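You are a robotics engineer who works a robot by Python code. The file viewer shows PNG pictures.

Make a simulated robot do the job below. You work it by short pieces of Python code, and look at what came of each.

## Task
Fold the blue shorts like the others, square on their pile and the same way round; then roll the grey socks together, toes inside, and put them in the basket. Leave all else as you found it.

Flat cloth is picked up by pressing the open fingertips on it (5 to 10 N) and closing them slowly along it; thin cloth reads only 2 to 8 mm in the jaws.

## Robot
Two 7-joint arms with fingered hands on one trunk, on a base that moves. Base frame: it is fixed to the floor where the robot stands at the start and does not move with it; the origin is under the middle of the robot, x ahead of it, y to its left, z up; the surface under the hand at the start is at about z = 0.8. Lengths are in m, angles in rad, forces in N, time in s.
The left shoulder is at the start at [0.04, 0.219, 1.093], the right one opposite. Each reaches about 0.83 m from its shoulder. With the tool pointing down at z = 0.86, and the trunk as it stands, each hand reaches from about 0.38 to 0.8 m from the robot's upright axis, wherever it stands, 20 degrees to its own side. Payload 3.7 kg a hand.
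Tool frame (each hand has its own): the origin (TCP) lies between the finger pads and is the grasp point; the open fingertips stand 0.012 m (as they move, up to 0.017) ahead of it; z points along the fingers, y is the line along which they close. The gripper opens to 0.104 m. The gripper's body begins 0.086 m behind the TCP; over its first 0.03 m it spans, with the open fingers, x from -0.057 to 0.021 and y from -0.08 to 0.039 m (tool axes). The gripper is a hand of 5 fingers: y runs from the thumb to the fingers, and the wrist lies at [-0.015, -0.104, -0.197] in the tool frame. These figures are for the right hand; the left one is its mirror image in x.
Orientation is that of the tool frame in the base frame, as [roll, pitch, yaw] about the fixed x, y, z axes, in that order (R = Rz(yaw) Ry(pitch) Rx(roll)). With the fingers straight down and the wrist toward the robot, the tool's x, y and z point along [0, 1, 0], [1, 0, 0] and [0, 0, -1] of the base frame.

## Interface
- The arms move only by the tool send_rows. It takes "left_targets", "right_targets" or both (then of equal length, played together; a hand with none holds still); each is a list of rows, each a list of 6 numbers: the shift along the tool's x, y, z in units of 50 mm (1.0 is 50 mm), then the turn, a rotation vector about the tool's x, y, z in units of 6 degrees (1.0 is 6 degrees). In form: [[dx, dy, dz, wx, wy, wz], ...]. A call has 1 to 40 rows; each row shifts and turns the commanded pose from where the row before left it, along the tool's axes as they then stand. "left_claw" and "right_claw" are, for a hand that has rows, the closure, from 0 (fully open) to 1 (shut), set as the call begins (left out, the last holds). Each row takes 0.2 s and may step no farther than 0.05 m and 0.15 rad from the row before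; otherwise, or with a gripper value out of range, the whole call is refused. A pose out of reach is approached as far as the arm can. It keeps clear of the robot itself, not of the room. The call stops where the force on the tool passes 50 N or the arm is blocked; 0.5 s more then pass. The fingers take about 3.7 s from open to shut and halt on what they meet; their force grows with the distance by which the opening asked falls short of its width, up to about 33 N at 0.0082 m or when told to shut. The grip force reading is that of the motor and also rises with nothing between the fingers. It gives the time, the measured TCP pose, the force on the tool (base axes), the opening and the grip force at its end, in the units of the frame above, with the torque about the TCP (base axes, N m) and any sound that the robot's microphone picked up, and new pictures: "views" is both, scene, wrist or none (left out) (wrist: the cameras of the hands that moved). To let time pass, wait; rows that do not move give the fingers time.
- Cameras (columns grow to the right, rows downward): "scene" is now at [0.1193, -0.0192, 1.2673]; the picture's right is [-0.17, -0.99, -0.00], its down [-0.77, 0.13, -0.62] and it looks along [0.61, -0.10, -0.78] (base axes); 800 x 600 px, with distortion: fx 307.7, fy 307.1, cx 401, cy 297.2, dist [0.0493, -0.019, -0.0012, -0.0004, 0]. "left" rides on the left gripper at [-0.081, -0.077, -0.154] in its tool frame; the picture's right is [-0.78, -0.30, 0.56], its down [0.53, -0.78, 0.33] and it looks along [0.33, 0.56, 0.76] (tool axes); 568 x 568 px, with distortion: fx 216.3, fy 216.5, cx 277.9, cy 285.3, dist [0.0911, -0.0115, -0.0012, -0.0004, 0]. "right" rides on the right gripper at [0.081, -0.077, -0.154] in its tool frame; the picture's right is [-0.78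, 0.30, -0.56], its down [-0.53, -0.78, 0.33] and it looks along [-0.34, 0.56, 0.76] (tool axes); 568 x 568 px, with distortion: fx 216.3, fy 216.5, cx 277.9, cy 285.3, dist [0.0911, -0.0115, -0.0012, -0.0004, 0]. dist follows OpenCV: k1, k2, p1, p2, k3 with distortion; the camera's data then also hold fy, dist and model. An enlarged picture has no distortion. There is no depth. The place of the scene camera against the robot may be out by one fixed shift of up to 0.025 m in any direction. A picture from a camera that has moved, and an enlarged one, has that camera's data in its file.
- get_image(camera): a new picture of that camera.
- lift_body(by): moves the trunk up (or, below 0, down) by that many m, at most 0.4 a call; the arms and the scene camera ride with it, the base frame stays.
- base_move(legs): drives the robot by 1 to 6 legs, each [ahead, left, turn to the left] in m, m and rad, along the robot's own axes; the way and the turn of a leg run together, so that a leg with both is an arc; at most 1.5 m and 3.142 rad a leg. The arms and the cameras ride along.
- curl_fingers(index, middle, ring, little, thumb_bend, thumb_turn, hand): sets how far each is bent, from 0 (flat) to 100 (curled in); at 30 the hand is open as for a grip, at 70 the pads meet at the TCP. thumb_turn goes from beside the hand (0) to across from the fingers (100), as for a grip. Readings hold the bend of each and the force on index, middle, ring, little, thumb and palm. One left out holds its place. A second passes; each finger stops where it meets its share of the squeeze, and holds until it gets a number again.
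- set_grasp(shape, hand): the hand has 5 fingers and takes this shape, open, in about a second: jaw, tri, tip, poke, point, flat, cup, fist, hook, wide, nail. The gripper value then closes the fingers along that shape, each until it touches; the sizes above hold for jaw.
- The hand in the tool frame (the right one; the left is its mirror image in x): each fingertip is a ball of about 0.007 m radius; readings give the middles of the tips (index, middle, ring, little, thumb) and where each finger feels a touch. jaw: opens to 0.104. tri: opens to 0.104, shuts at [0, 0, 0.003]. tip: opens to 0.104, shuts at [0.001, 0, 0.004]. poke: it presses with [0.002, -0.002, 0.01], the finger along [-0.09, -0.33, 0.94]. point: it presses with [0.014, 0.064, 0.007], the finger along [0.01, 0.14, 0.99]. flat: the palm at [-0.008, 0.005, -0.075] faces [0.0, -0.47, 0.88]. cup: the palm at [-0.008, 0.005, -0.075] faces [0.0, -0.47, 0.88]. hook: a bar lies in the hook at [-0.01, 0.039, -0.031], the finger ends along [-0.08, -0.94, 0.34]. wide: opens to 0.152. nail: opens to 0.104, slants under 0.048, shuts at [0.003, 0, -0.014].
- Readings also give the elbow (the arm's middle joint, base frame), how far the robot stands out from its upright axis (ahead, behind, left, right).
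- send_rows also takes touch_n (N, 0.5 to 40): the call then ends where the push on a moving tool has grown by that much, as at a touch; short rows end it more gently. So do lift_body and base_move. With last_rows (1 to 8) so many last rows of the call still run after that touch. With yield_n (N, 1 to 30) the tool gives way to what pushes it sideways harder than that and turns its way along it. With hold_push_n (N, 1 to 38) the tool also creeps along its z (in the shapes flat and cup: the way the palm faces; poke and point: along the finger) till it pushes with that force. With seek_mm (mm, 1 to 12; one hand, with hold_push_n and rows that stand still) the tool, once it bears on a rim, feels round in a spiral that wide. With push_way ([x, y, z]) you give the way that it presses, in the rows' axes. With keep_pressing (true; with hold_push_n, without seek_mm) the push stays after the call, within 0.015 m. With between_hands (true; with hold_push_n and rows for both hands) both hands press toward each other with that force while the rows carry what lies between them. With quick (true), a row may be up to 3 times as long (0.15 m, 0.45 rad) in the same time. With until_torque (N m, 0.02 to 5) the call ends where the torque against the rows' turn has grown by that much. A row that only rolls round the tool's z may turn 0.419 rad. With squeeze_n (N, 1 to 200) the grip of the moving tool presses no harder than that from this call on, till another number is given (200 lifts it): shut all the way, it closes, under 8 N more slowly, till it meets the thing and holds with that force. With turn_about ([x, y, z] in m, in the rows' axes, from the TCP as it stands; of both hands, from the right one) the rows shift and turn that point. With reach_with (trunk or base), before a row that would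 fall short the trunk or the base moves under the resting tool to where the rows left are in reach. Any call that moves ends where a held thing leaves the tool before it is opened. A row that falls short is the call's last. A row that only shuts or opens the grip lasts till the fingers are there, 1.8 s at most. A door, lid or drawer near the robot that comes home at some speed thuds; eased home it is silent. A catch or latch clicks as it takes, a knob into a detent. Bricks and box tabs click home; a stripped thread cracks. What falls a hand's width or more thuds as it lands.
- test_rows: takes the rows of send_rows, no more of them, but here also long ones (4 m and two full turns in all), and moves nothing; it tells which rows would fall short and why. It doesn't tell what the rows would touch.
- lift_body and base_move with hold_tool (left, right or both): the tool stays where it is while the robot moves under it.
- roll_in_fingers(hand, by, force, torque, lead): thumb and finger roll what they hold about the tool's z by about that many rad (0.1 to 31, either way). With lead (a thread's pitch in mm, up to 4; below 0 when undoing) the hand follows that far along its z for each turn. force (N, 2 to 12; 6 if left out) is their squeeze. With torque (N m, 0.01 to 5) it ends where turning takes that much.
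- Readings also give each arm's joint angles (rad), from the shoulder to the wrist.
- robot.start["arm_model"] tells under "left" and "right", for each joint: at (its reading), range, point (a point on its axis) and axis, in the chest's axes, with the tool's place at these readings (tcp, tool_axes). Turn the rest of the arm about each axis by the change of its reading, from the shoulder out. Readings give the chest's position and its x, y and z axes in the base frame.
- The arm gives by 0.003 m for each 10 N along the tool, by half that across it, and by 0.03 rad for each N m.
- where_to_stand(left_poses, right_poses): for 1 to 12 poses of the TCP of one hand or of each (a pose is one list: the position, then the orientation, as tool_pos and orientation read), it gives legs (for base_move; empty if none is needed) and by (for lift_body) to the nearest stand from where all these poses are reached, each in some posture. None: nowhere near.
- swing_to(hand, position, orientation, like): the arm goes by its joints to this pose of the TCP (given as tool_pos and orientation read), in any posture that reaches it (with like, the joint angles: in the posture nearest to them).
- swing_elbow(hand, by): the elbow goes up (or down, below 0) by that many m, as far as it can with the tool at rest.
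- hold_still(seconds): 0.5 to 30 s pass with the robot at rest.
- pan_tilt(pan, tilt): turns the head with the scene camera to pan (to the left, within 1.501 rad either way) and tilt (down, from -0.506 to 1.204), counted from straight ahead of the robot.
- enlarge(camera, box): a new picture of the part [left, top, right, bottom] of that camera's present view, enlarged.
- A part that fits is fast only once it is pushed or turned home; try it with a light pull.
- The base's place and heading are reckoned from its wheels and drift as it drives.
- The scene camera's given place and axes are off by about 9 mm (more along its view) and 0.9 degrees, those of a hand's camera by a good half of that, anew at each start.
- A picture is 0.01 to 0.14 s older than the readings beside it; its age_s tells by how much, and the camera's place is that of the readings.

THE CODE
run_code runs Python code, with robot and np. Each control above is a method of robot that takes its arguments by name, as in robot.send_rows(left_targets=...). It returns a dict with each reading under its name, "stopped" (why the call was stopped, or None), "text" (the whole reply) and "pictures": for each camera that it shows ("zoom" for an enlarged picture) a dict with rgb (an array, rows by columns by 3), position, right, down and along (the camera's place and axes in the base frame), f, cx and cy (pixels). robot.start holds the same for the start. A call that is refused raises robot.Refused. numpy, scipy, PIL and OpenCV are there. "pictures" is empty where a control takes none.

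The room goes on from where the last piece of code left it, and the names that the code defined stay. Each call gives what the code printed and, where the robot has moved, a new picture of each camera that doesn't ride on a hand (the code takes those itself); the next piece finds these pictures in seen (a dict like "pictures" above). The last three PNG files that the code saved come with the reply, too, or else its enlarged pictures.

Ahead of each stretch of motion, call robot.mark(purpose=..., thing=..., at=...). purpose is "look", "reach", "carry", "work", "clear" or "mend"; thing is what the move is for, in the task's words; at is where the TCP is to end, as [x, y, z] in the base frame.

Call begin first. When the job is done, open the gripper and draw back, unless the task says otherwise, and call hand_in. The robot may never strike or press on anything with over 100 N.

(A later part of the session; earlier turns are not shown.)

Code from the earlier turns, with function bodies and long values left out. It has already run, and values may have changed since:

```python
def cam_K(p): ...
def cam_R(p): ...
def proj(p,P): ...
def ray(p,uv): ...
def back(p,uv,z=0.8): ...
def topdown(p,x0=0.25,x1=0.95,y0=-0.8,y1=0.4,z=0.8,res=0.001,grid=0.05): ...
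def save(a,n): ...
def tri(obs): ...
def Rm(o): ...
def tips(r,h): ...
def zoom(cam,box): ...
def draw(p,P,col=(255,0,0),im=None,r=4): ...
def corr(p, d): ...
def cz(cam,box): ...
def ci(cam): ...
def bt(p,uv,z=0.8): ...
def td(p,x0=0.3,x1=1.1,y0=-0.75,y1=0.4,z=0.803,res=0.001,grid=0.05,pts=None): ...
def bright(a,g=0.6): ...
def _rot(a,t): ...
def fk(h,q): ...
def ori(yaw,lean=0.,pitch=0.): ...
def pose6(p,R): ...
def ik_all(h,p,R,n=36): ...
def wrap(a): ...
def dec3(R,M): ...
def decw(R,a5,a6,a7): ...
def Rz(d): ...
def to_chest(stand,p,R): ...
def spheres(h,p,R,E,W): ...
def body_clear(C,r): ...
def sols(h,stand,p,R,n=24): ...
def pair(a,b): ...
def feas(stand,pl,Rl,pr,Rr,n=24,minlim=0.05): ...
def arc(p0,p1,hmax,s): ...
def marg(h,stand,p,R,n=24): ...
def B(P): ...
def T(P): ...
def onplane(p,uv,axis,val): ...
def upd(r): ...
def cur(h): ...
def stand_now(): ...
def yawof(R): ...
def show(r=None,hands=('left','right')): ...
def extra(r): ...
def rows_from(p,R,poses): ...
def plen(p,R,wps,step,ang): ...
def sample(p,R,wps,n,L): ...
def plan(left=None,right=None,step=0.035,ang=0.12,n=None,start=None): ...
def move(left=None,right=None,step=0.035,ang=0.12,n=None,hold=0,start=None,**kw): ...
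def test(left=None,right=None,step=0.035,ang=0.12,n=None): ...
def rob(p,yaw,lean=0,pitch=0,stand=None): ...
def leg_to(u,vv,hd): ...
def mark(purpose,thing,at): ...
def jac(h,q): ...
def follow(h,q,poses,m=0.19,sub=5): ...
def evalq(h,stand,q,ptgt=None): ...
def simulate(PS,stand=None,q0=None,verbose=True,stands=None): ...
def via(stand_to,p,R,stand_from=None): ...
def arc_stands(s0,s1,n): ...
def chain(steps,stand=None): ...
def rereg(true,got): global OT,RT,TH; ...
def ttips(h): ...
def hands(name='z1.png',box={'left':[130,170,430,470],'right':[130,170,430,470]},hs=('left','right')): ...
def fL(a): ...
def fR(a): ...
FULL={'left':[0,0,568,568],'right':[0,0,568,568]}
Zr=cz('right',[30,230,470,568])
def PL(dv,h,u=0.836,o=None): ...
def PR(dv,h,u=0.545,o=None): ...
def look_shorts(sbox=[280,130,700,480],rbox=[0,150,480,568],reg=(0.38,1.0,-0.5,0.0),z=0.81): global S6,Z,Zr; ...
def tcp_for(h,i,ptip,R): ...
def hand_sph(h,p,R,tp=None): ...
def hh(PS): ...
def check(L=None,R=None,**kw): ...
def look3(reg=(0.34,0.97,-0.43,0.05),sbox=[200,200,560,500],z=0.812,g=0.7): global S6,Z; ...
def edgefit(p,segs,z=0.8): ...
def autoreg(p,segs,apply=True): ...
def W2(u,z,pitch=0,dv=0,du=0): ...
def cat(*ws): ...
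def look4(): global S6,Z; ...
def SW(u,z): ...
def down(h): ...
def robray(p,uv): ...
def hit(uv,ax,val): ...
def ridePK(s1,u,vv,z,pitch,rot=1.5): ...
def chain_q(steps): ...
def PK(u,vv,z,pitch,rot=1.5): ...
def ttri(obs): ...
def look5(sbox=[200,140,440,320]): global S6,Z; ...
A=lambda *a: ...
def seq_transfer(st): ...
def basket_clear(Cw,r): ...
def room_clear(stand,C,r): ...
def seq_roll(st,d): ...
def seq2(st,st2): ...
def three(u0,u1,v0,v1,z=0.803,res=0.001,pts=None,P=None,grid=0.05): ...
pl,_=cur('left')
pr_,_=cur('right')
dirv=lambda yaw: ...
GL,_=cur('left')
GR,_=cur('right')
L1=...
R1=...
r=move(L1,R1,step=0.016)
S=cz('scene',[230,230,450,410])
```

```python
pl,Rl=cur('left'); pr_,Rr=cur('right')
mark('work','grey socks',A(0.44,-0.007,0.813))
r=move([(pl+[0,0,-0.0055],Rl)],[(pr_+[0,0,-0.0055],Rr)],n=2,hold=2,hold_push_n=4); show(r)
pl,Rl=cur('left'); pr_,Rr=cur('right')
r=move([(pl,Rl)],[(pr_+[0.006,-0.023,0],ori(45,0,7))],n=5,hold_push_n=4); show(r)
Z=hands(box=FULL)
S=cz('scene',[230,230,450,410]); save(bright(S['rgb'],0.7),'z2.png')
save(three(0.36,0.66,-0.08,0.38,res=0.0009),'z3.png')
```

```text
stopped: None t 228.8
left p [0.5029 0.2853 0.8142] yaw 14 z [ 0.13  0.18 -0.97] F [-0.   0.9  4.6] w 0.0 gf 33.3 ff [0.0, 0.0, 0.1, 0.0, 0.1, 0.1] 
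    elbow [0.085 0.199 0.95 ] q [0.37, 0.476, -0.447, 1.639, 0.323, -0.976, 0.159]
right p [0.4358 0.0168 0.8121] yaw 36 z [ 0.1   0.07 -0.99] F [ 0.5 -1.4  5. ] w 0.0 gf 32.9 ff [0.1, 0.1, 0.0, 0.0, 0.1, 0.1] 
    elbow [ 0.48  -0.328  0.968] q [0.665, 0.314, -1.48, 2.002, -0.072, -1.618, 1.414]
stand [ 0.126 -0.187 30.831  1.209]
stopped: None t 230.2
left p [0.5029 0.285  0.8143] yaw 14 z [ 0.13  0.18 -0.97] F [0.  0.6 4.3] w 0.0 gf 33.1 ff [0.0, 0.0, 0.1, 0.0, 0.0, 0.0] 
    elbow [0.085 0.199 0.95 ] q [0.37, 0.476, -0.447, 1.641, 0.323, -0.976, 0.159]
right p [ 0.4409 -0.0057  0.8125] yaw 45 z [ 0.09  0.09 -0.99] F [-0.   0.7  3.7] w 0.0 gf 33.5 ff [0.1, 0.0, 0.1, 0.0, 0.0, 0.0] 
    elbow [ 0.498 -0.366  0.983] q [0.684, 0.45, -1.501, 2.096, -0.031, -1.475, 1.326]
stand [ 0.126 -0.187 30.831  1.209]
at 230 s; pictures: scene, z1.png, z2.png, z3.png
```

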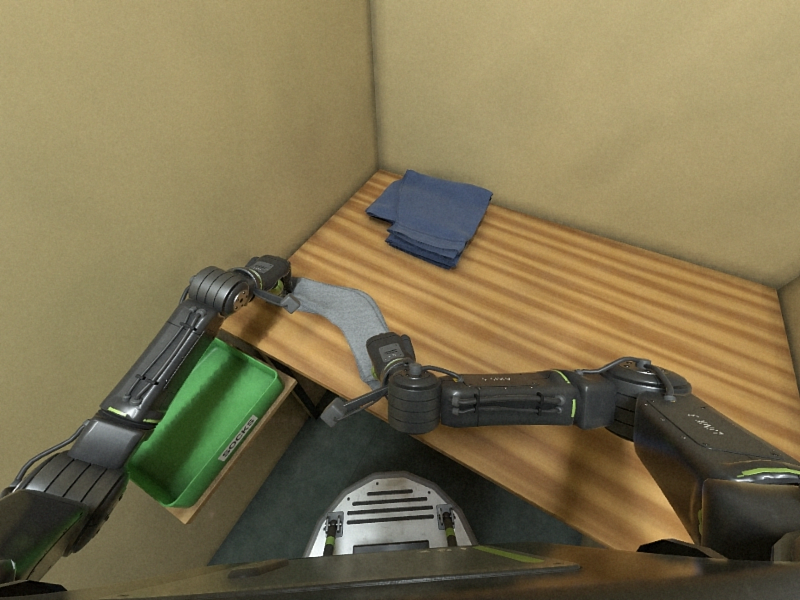

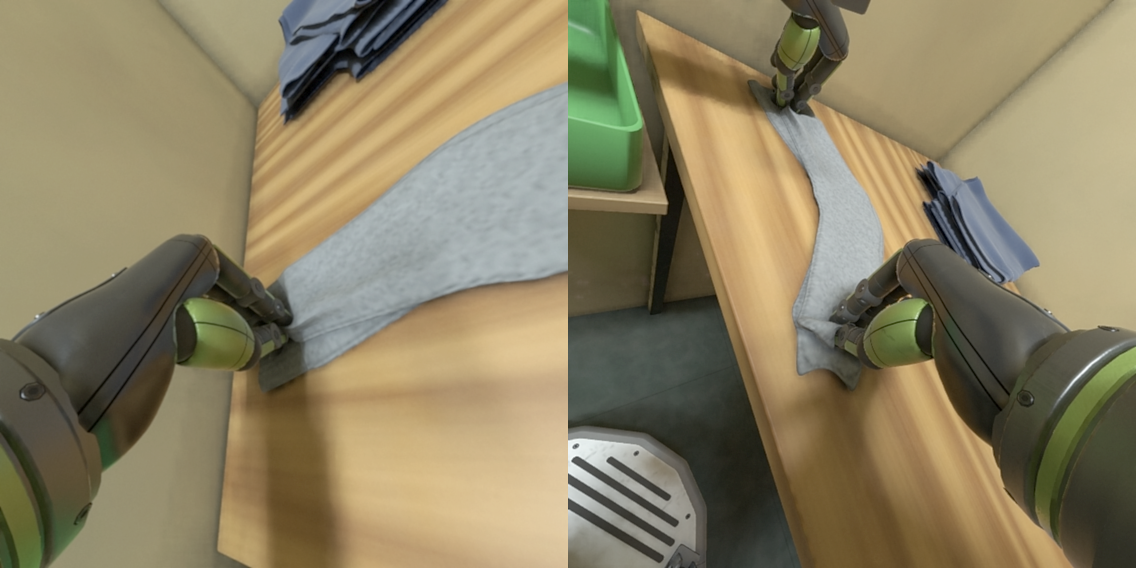

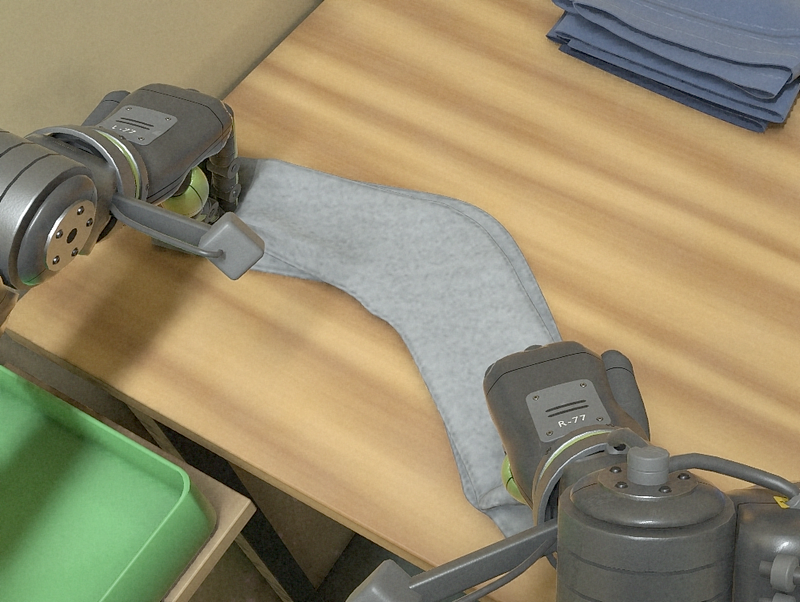

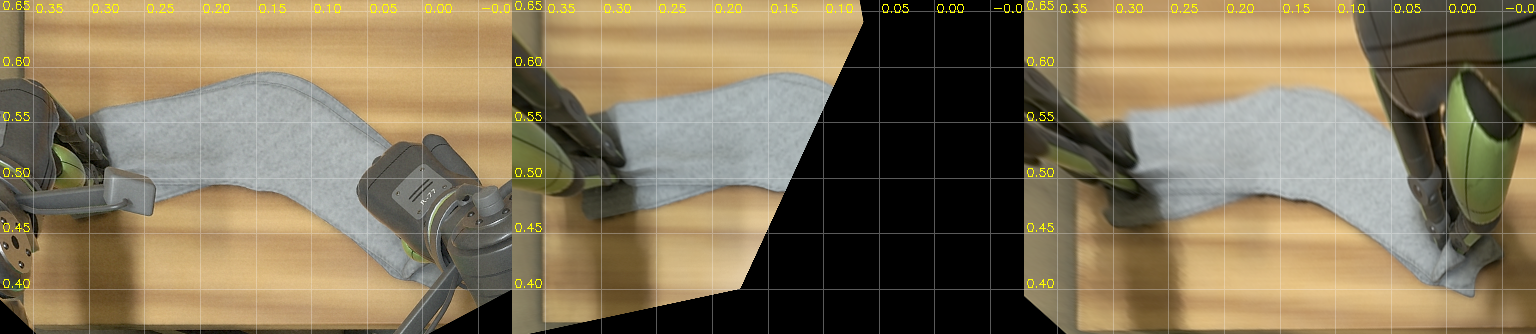

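```python
pl,Rl=cur('left'); pr_,Rr=cur('right')
L1=[(pl-0.006*dirv(14)+[0,0,0.002],ori(14,-8,3)),(pl-0.022*dirv(14)+[0,0,0.005],ori(14,-8,-3))]
R1=[(pr_-0.006*dirv(45)+[0,0,0.001],ori(45,0,1)),(pr_-0.023*dirv(45)+[0,0,0.003],ori(45,0,-4))]
mark('clear','grey socks',R1[-1][0])
r=move(L1,R1,n=8,left_claw=0.55,right_claw=0.55); show(r)
print(ttips('left').round(4),ttips('right').round(4))
Z=hands(box={'left':[200,240,400,440],'right':[180,240,380,440]})
S=cz('scene',[230,230,450,410]); save(bright(S['rgb'],0.7),'z2.png')
save(three(0.36,0.52,-0.08,0.10,res=0.0003,P=[Z[1]],grid=0.02,pts=ttips('right')),'z3.png')
```

```text
stopped: None t 233.3
left p [0.481  0.2796 0.8175] yaw 14 z [-0.09  0.12 -0.99] F [ 0.4  0.2 -0.1] w 0.0471 gf 0.0 ff [0.1, 0.0, 0.1, 0.0, 0.0, 0.1] 
    elbow [0.106 0.212 0.963] q [0.471, 0.48, -0.483, 1.625, 0.417, -1.26, 0.136]
right p [ 0.4251 -0.0228  0.8142] yaw 45 z [-0.05 -0.05 -1.  ] F [0.3 0.5 2.5] w 0.046 gf 0.0 ff [0.1, 0.0, 0.1, 0.1, 0.0, 0.1] 
    elbow [ 0.502 -0.36   0.987] q [0.707, 0.442, -1.433, 2.115, 0.216, -1.555, 1.253]
stand [ 0.126 -0.187 30.831  1.209]
[[0.511  0.2819 0.8117]
 [0.5069 0.2975 0.8142]
 [0.5039 0.3149 0.8195]
 [0.5039 0.328  0.8334]
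 [0.4492 0.2723 0.8161]] [[ 0.4407  0.0017  0.8081]
 [ 0.4532 -0.0107  0.8078]
 [ 0.4665 -0.0207  0.8121]
 [ 0.4795 -0.0292  0.8241]
 [ 0.4035 -0.0448  0.8131]]
at 233 s; pictures: scene, z1.png, z2.png, z3.png
```

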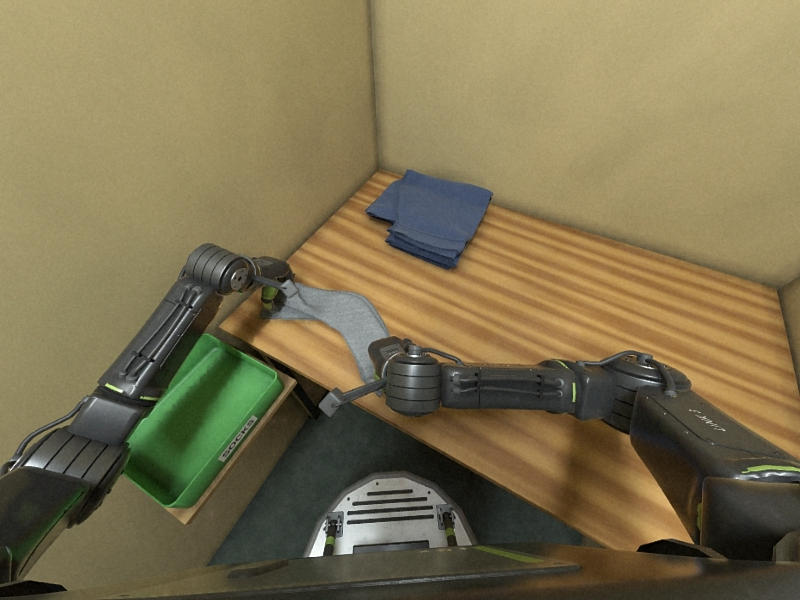

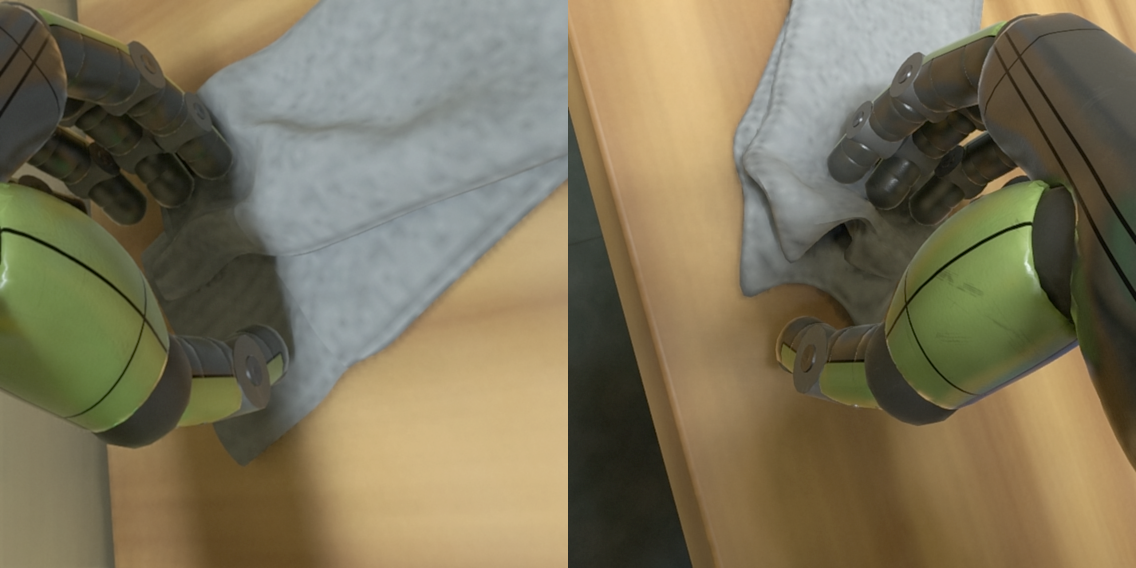

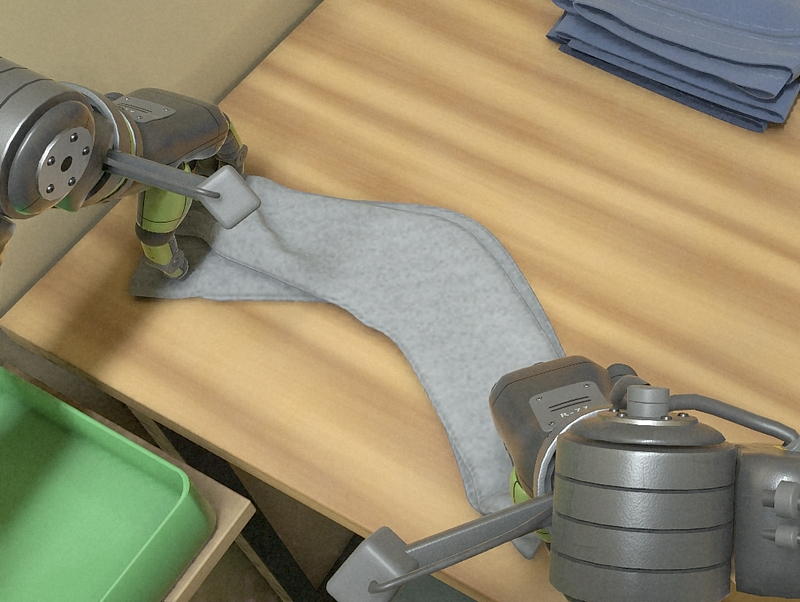

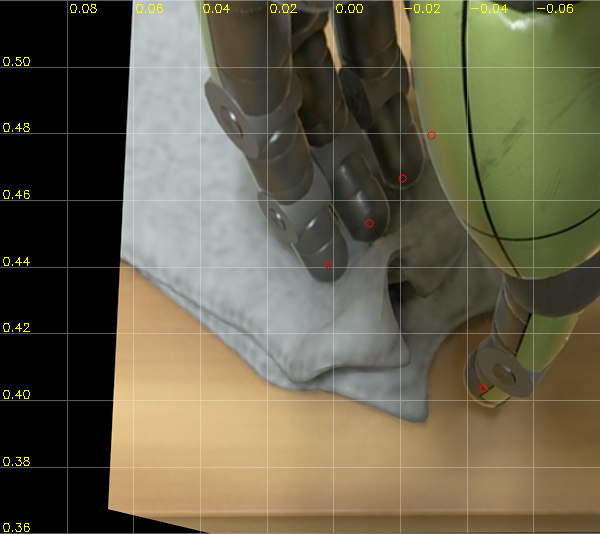

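```python
Zl=cz('left',FULL['left']); Zr_=cz('right',[100,40,300,240])
save(three(0.40,0.62,0.10,0.36,res=0.0005,P=[S,Zl,Zr_],grid=0.02,z=0.805),'z3.png'); save(bright(Zr_['rgb'],0.7),'z1.png')
```

```text
at 233 s; pictures: z3.png, z1.png
```

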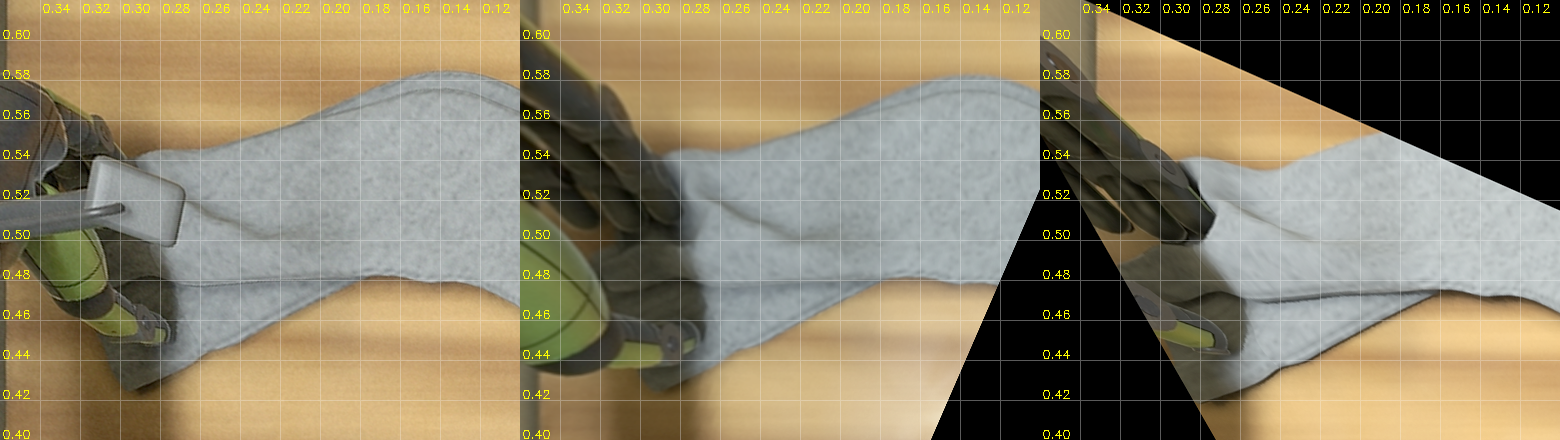

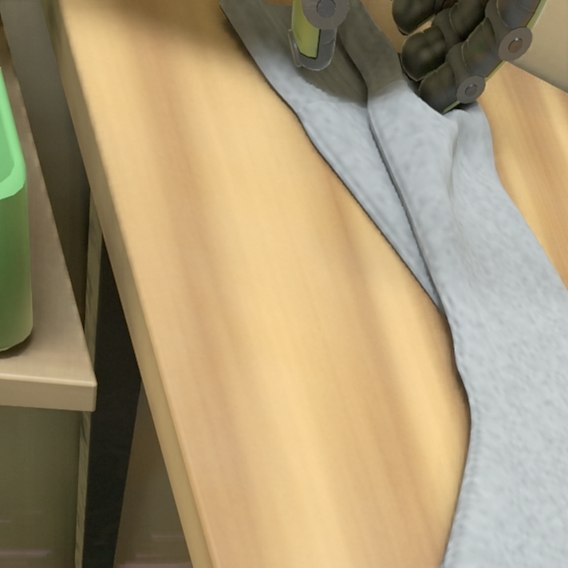

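```python
pl,Rl=cur('left'); pr_,Rr=cur('right')
L1=[(pl+[0,0,0.025],ori(14,-8,0)),(A(0.45,0.265,0.88),ori(10,-6,2)),(A(0.40,0.245,0.90),ori(5,-4,4))]
Rs=ori(45,0,3.5); g=tcp_for('right',1,A(0.4545,-0.0095,0.8083),Rs)
R1=[(g[0]+[0,0,0.001],ori(45,0,0)),(g[0]+[0,0,0.0005],ori(45,0,2)),g]
check(L1,R1,step=0.025)
mark('work','grey socks',g[0]+0.02*dirv(45))
r=move(L1,R1,step=0.025); show(r); print(ttips('right').round(4))
pr_,_=cur('right')
r=move(None,[(pr_+[0,0,-0.001],Rs)],n=2,hold=1,hold_push_n=6)
print(ttips('right').round(4))
pr_,_=cur('right')
R1=[(pr_+0.006*dirv(45)+[0,0,-0.0005],ori(45,0,5)),(pr_+0.022*dirv(45)+[0,0,-0.001],ori(45,0,9))]
r=move(None,R1,n=9,hold=1,hold_push_n=6,right_claw=1.0); show(r,('right',)); print(ttips('right').round(4))
def rl(box=[170,220,390,440],sbox=[230,230,450,410],ubox=(0.36,0.66,-0.08,0.38)):
    global Zr,S,Zl
    Zr=cz('right',box); Zl=cz('left',FULL['left']); S=cz('scene',sbox)
    save(np.hstack([bright(Zr['rgb'],0.75),bright(Zl['rgb'],0.75)]),'z1.png'); save(bright(S['rgb'],0.7),'z2.png')
rl()
```

```text
sim left  room 0.031 body 0.121 lim 0.68 err 0.000 E [0.011 0.239 0.979] q [ 0.26  0.71 -0.29  2.09  0.69 -1.3   0.11]
  sim right room 0.109 body 0.070 lim 0.49 err 0.000 E [ 0.492 -0.373  0.984] q [ 0.67  0.49 -1.48  2.14  0.03 -1.5   1.31]
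  sim pair 0.131
  hands min 0.131 end 0.131 rows 6
stopped: None t 235.7
left p [0.3997 0.2446 0.8987] yaw 5 z [ 0.07  0.07 -0.99] F [ 0.1  0.  -0.2] w 0.0475 gf 0.1 ff [0.0, 0.0, 0.0, 0.1, 0.1, 0.0] 
    elbow [0.007 0.236 0.981] q [0.229, 0.735, -0.267, 2.108, 0.7, -1.285, 0.113]
right p [ 0.4257 -0.0215  0.8104] yaw 45 z [ 0.04  0.04 -1.  ] F [ 0.4 -0.4  1.7] w 0.0467 gf 0.0 ff [0.1, 0.0, 0.0, 0.0, 0.1, 0.1] 
    elbow [ 0.495 -0.372  0.98 ] q [0.663, 0.464, -1.485, 2.14, 0.028, -1.513, 1.307]
stand [ 0.126 -0.187 30.831  1.209]
[[ 0.4433  0.0049  0.8086]
 [ 0.456  -0.0067  0.8077]
 [ 0.4672 -0.0196  0.8119]
 [ 0.479  -0.0293  0.8242]
 [ 0.4042 -0.0431  0.8055]]
[[ 0.4432  0.0043  0.8075]
 [ 0.4554 -0.0072  0.8076]
 [ 0.4675 -0.0192  0.812 ]
 [ 0.4793 -0.0289  0.8243]
 [ 0.4035 -0.0433  0.8049]]
stopped: None t 239.3
right p [ 0.4402 -0.0057  0.8119] yaw 45 z [ 0.11  0.11 -0.99] F [-1.  -0.2  4.3] w 0.0 gf 33.0 ff [0.1, 0.1, 0.1, 0.1, 0.0, 0.0] 
    elbow [ 0.493 -0.371  0.979] q [0.658, 0.461, -1.497, 2.101, -0.084, -1.454, 1.323]
stand [ 0.126 -0.187 30.831  1.209]
[[ 0.4385  0.0004  0.8082]
 [ 0.4508 -0.012   0.807 ]
 [ 0.4603 -0.026   0.8116]
 [ 0.47   -0.0361  0.8252]
 [ 0.4336 -0.014   0.8055]]
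at 239 s; pictures: scene, z1.png, z2.png
```

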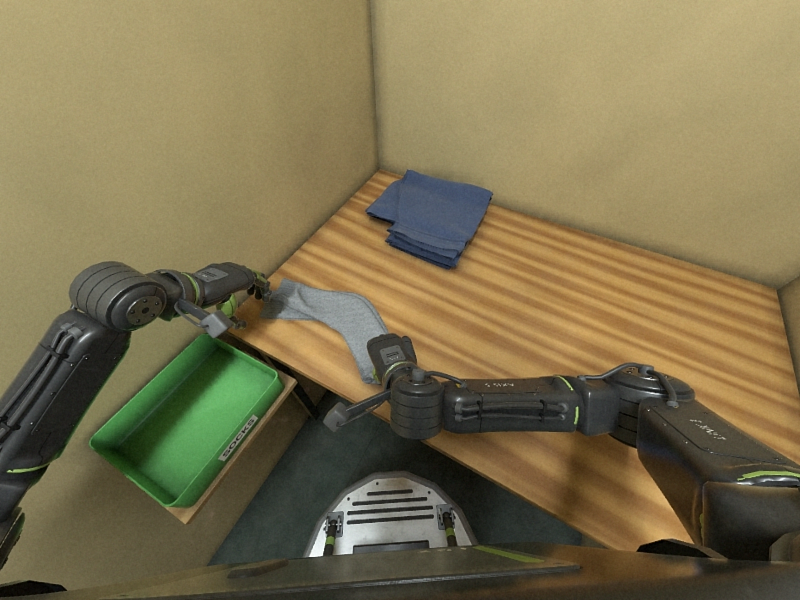

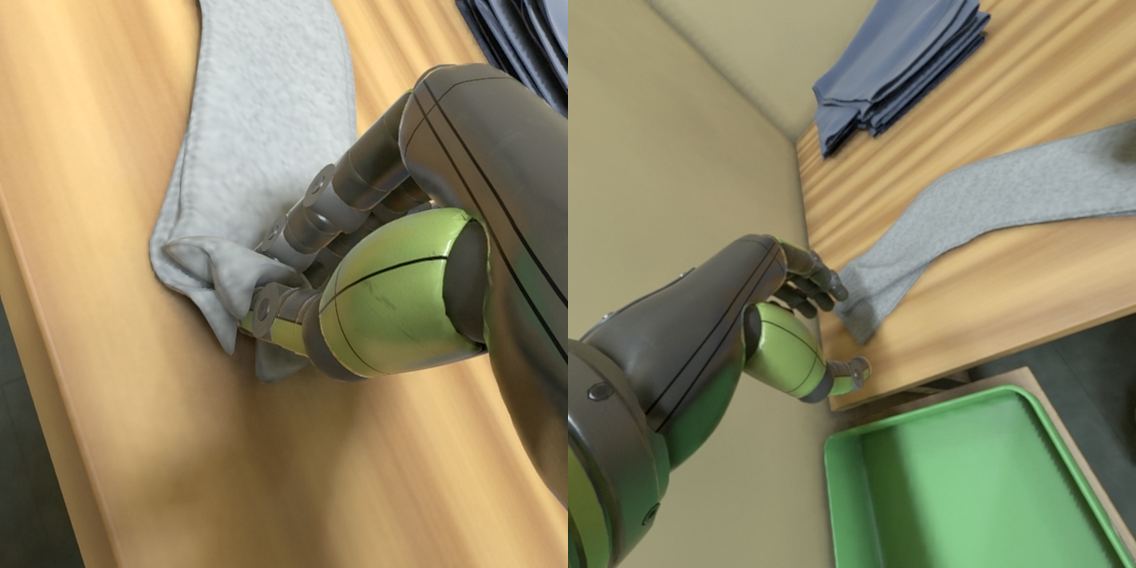

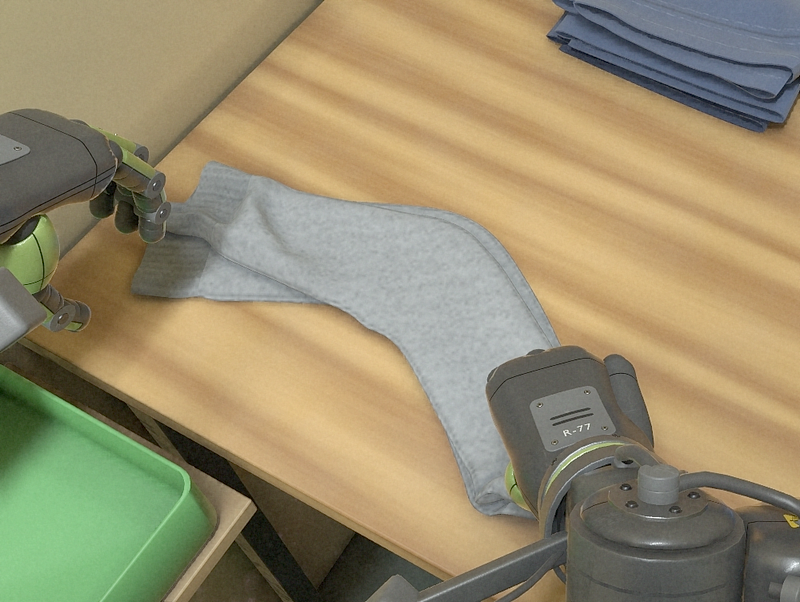

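```python
P0,_=cur('right')
def arc(P0,yaw,pts): return [(P0+x*dirv(yaw)+[0,0,h],ori(yaw,0,p)) for x,h,p in pts]
R1=arc(P0,48,[(0.008,0.018,5),(0.022,0.032,-4),(0.040,0.026,-13),(0.048,0.012,-19)])
check(None,R1,step=0.012)
mark('work','grey socks',R1[-1][0])
r=move(None,R1,step=0.012); show(r,('right',)); print(ttips('right').round(4))
rl()
```

```text
sim left  room 0.050 body 0.167 lim 0.72 err 0.000 E [0.001 0.24  0.981] q [ 0.23  0.74 -0.27  2.11  0.7  -1.28  0.11]
  sim right room 0.114 body 0.083 lim 0.49 err 0.000 E [ 0.518 -0.293  1.021] q [ 0.89  0.3  -1.29  1.72  0.68 -1.52  0.98]
  sim pair 0.065
  hands min 0.057 end 0.059 rows 7
stopped: None t 241.1
right p [0.4738 0.0299 0.8223] yaw 48 z [-0.22 -0.24 -0.95] F [-0.2  0.3  0.2] w 0.0 gf 33.1 ff [0.1, 0.1, 0.0, 0.1, 0.0, 0.1] 
    elbow [ 0.521 -0.294  1.017] q [0.883, 0.283, -1.29, 1.719, 0.66, -1.529, 0.986]
stand [ 0.126 -0.187 30.831  1.209]
[[0.4696 0.0347 0.8184]
 [0.4828 0.0221 0.8166]
 [0.4947 0.0104 0.8221]
 [0.5091 0.0056 0.8343]
 [0.4676 0.0206 0.8215]]
at 241 s; pictures: scene, z1.png, z2.png
```

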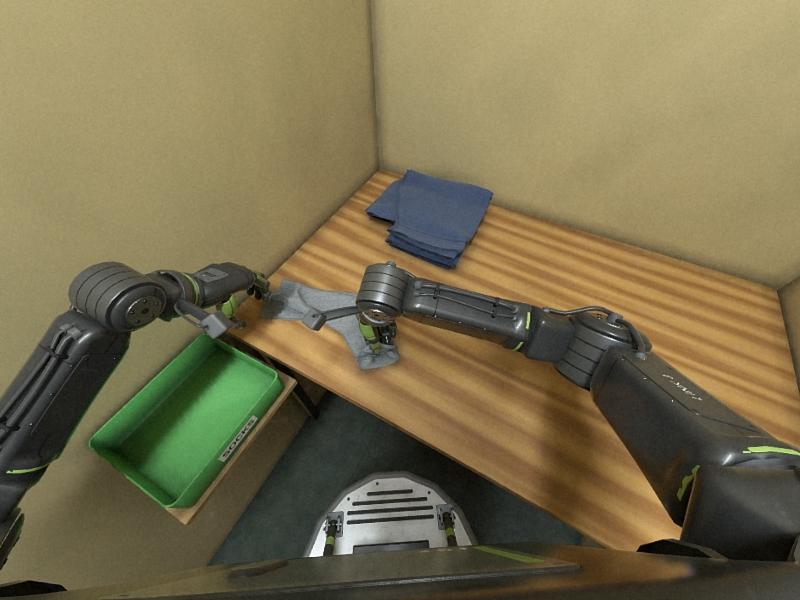

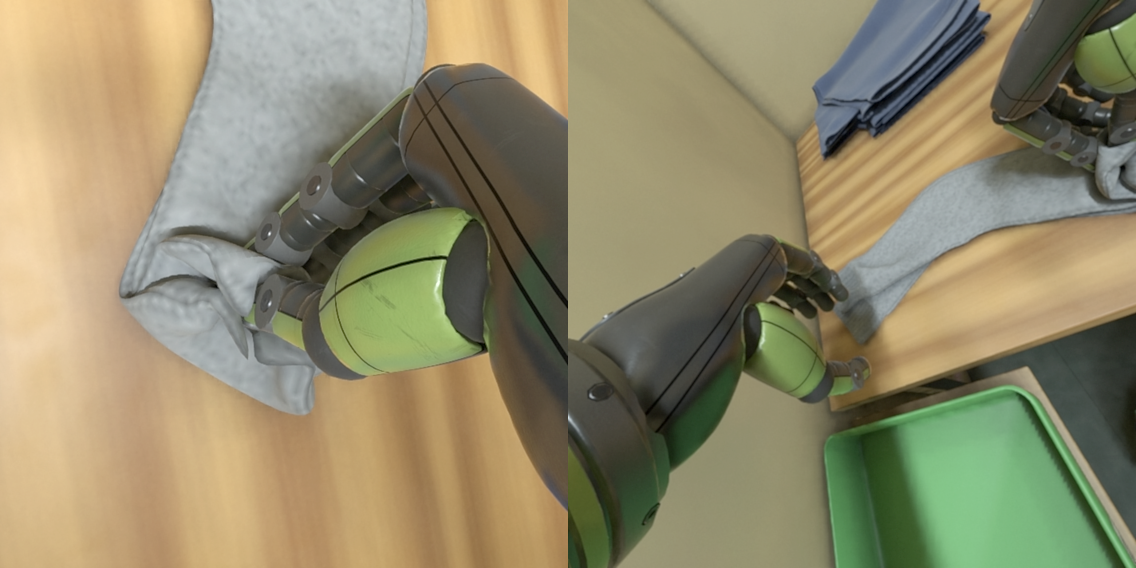

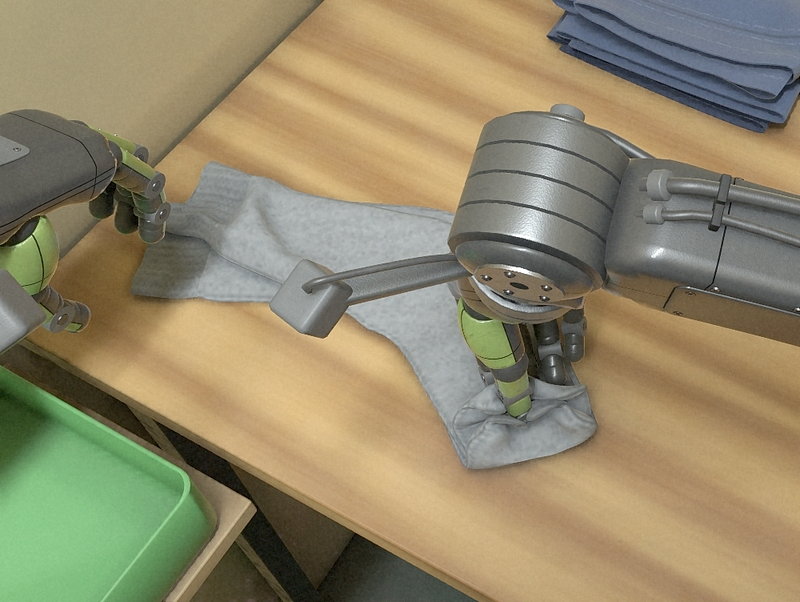

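```python
S2=cz('scene',[340,320,420,380]); save(bright(S2['rgb'],0.7),'z2.png')
save(three(0.40,0.60,-0.06,0.14,res=0.0004,P=[S2,Zr],grid=0.02,z=0.808,pts=ttips('right')),'z3.png')
Zl2=cz('left',[448,100,568,220]); save(bright(Zl2['rgb'],0.7),'z1.png')
```

```text
at 241 s; pictures: z2.png, z3.png, z1.png
```

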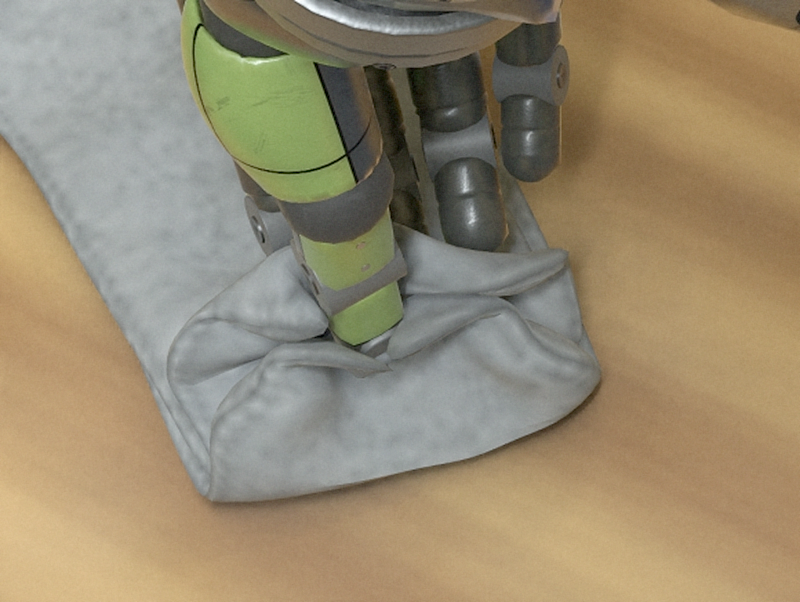

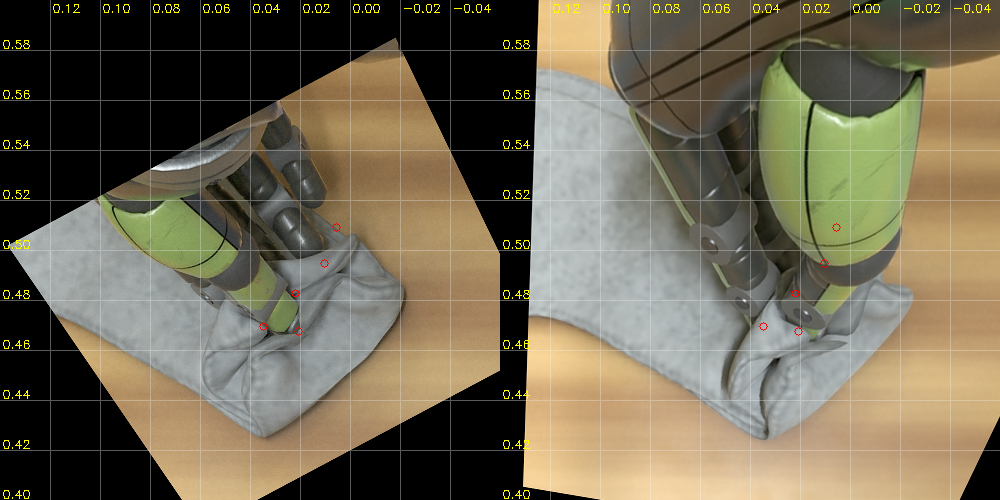

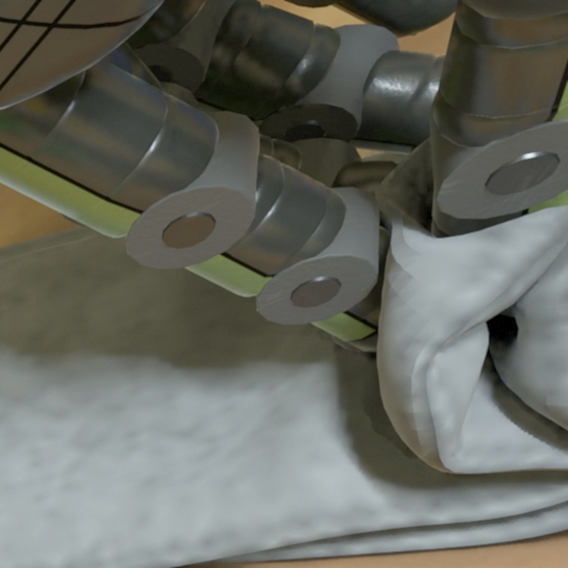

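```python
P1,_=cur('right')
R1=[(P1+0.006*dirv(48)+[0,0,-0.002],ori(48,0,-17)),(P1+0.016*dirv(48)+[0,0,0.001],ori(48,0,-13))]
mark('work','grey socks',P1+[0,0,0.025])
r=move(None,R1,n=6,right_claw=0.66); print(r['stopped'])
P2,_=cur('right')
R1=[(P2+0.004*dirv(48)+[0,0,0.018],ori(48,0,-8)),(P2-0.015*dirv(48)+[0,0,0.03],ori(47,0,0))]
r=move(None,R1,n=3); show(r,('right',)); print(ttips('right').round(4))
rl(sbox=[320,290,440,380])
save(three(0.40,0.60,-0.06,0.14,res=0.0004,P=[S,Zr],grid=0.02,z=0.808,pts=ttips('right')),'z3.png')
```

```text
None
stopped: None t 243.8
right p [0.4736 0.03   0.8532] yaw 47 z [ 0.01  0.   -1.  ] F [ 0.  -0.3 -0.4] w 0.0365 gf 0.1 ff [0.0, 0.0, 0.1, 0.0, 0.0, 0.0] 
    elbow [ 0.519 -0.329  1.008] q [0.822, 0.38, -1.342, 1.998, 0.298, -1.496, 1.15]
stand [ 0.126 -0.187 30.831  1.209]
[[0.4867 0.0516 0.85  ]
 [0.4987 0.0408 0.8497]
 [0.51   0.0297 0.8538]
 [0.5228 0.0216 0.8668]
 [0.4557 0.0111 0.85  ]]
at 244 s; pictures: scene, z1.png, z2.png, z3.png
```

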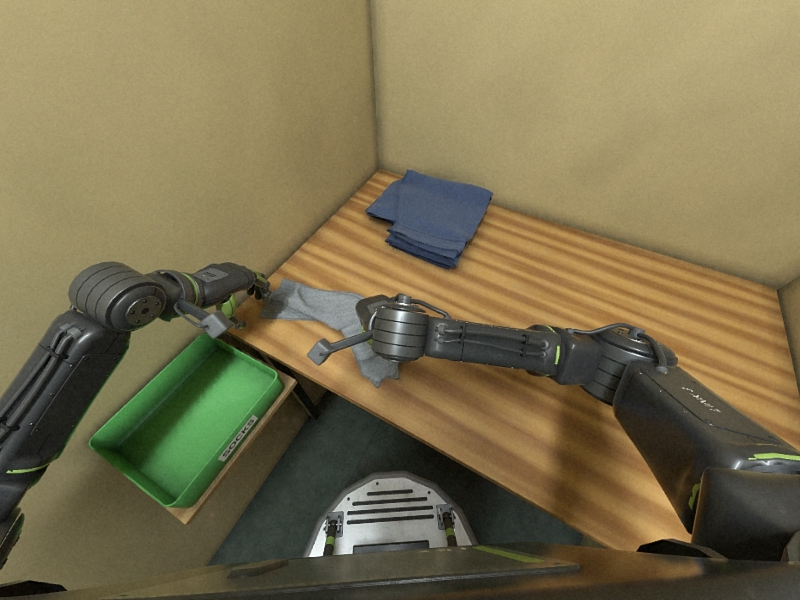

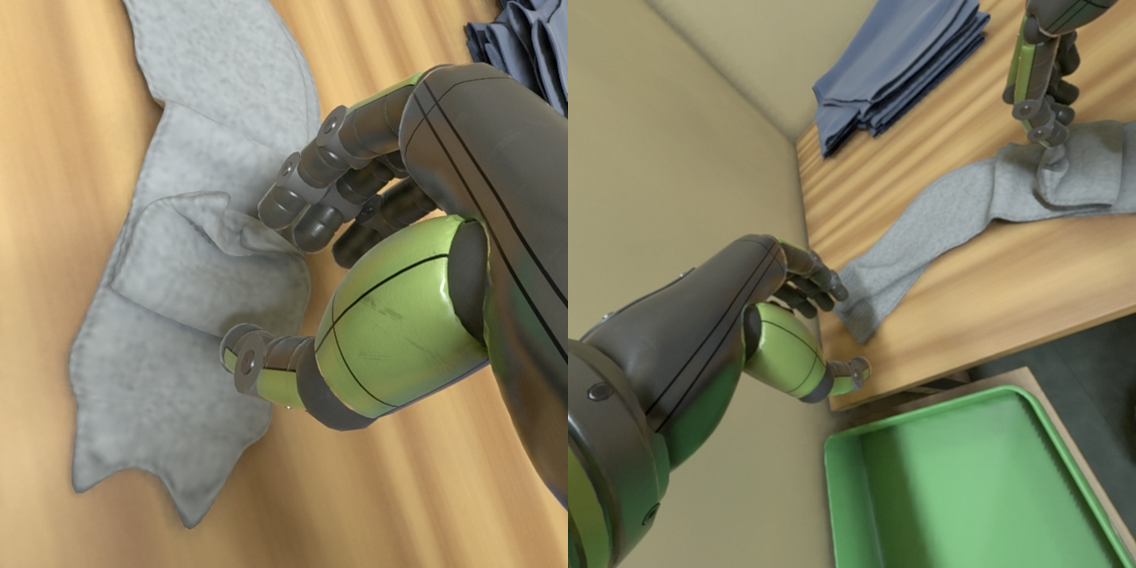

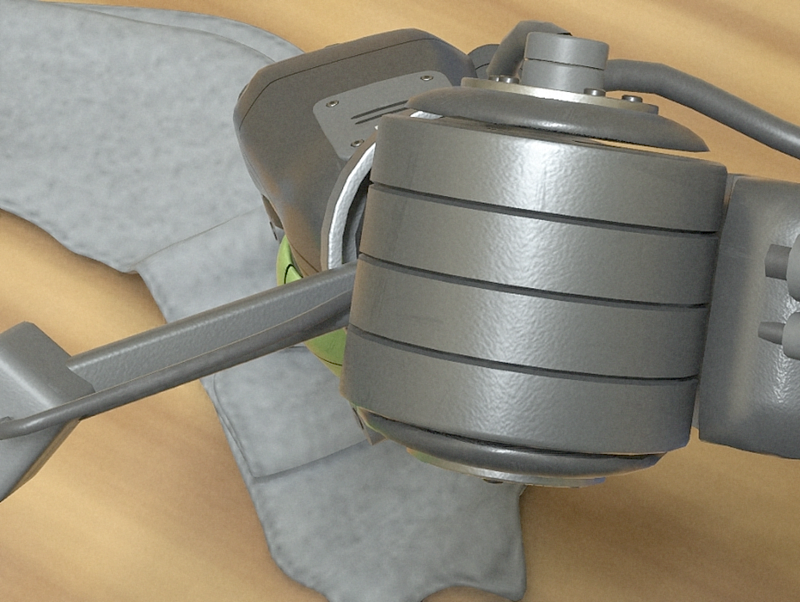

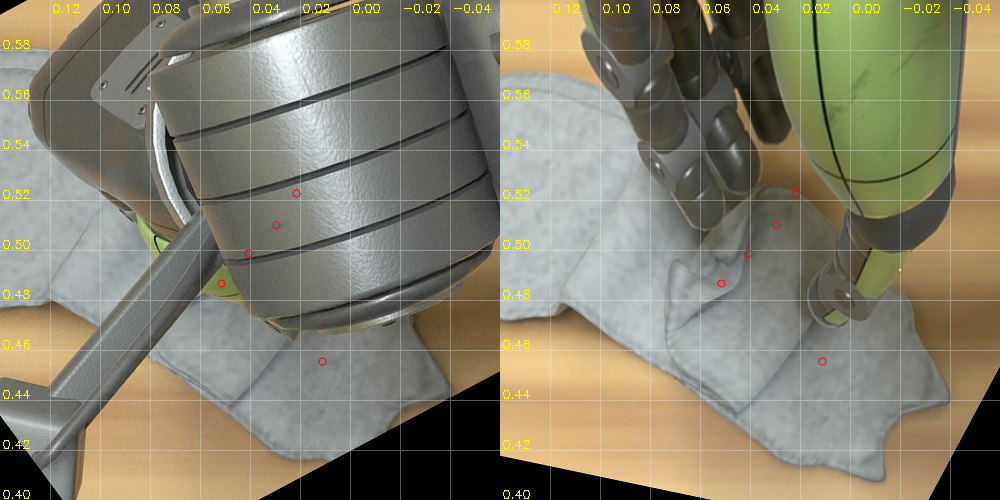

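```python
Rs=ori(51,0,4)
def tipsat(claw):  # half distance of tip centres
    return 0.0075+0.052*(1-claw)
def pose_by_thumb(pth,R,claw): return (A(*pth)-R@A(0,-tipsat(claw),0.003),R)
g=pose_by_thumb((0.4295,-0.028,0.8075),Rs,0.45); print(g[0], g[0]+Rs@A(0,tipsat(0.45),0.0036))
R1=[(g[0]+0.008*dirv(51)+[0,0,0.034],ori(50,0,2)),(g[0]+[0,0,0.015],Rs),g]
mark('work','grey socks',g[0]+0.027*dirv(51))
r=move(None,R1,n=6,right_claw=0.45); print(r['stopped'],ttips('right').round(4))
pr_,_=cur('right')
r=move(None,[(pr_+[0,0,-0.001],Rs)],n=2,hold=1,hold_push_n=6); show(r,('right',))
print(ttips('right').round(4))
rl(sbox=[320,290,440,410])
```

```text
[ 0.452  -0.0002  0.813 ] [0.4749 0.028  0.8119]
None [[ 0.4688  0.0303  0.8117]
 [ 0.4826  0.0197  0.8113]
 [ 0.4955  0.0102  0.8152]
 [ 0.5087  0.0004  0.8276]
 [ 0.4283 -0.0296  0.8078]]
stopped: None t 246.5
right p [ 0.4522 -0.0004  0.8111] yaw 51 z [ 0.04  0.06 -1.  ] F [ 0.1 -1.1  6.4] w 0.0566 gf 0.1 ff [0.0, 0.0, 0.1, 0.0, 3.5, 0.0] 
    elbow [ 0.506 -0.373  0.991] q [0.709, 0.483, -1.442, 2.063, 0.106, -1.354, 1.187]
stand [ 0.126 -0.187 30.831  1.209]
[[ 0.4704  0.0316  0.8094]
 [ 0.4827  0.0203  0.81  ]
 [ 0.4958  0.0108  0.8137]
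 [ 0.5089  0.001   0.8261]
 [ 0.4287 -0.0289  0.8055]]
at 246 s; pictures: scene, z1.png, z2.png
```

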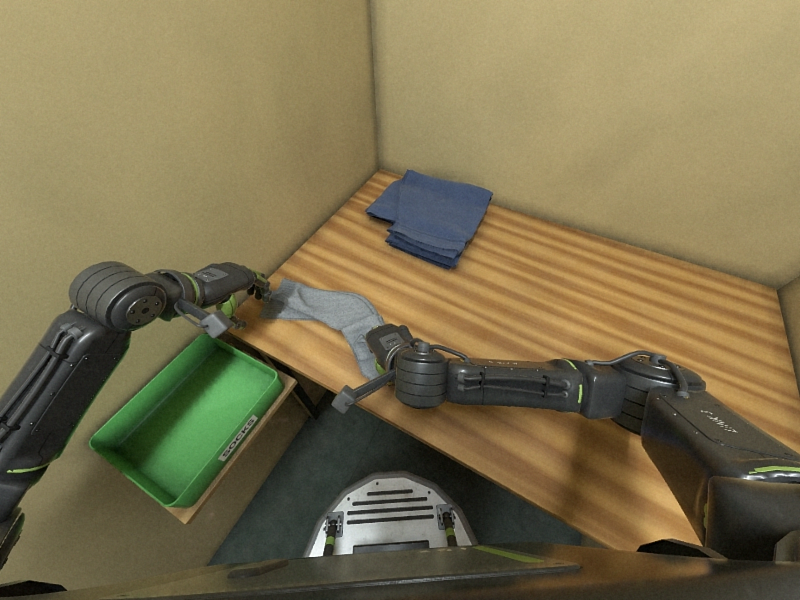

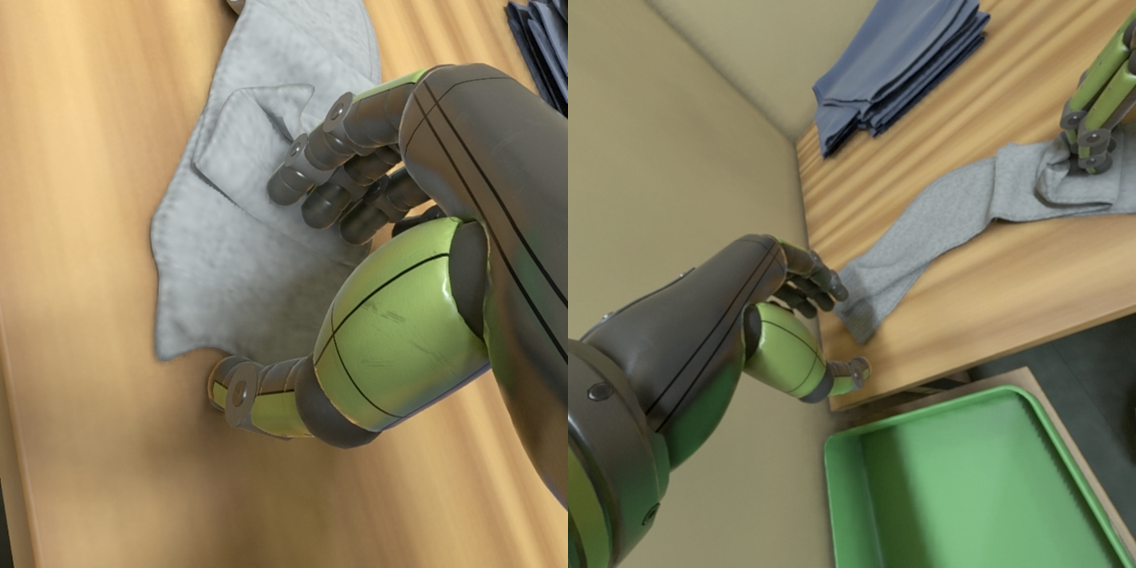

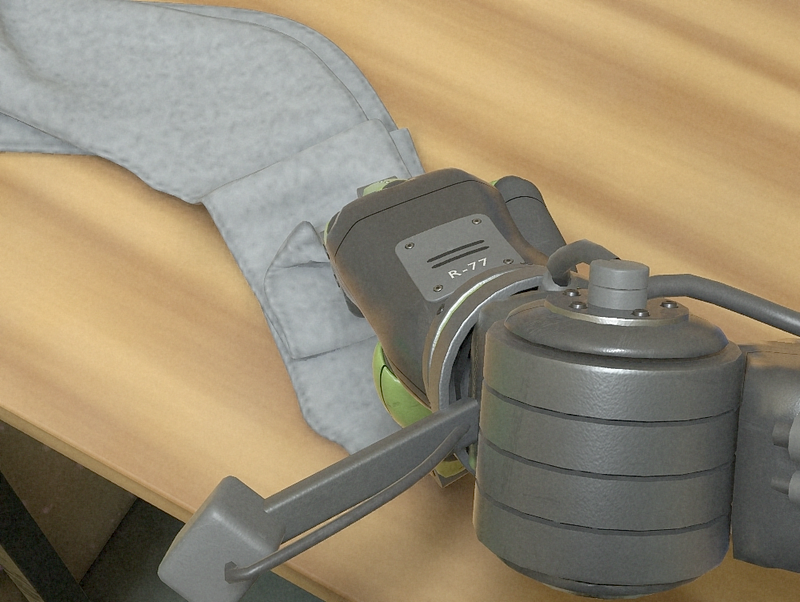

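```python
pr_,_=cur('right')
R1=[(pr_+0.012*dirv(51)+[0,0,0.0003],ori(51,0,6)),(pr_+0.030*dirv(51)+[0,0,0.0005],ori(51,0,10))]
r=move(None,R1,n=11,hold=1,hold_push_n=5,right_claw=1.0); show(r,('right',)); print(ttips('right').round(4))
rl(sbox=[320,290,440,410])
```

```text
stopped: None t 249.4
right p [0.4709 0.0232 0.8126] yaw 51 z [ 0.11  0.14 -0.98] F [-0.7 -0.7  4.3] w 0.0 gf 32.6 ff [0.0, 0.0, 0.0, 0.0, 0.0, 0.0] 
    elbow [ 0.503 -0.369  0.989] q [0.703, 0.469, -1.436, 2.0, 0.005, -1.264, 1.197]
stand [ 0.126 -0.187 30.831  1.209]
[[ 0.4676  0.0288  0.8095]
 [ 0.4818  0.0199  0.81  ]
 [ 0.4921  0.0068  0.8125]
 [ 0.5037 -0.0033  0.825 ]
 [ 0.4667  0.0161  0.8082]]
at 249 s; pictures: scene, z1.png, z2.png
```

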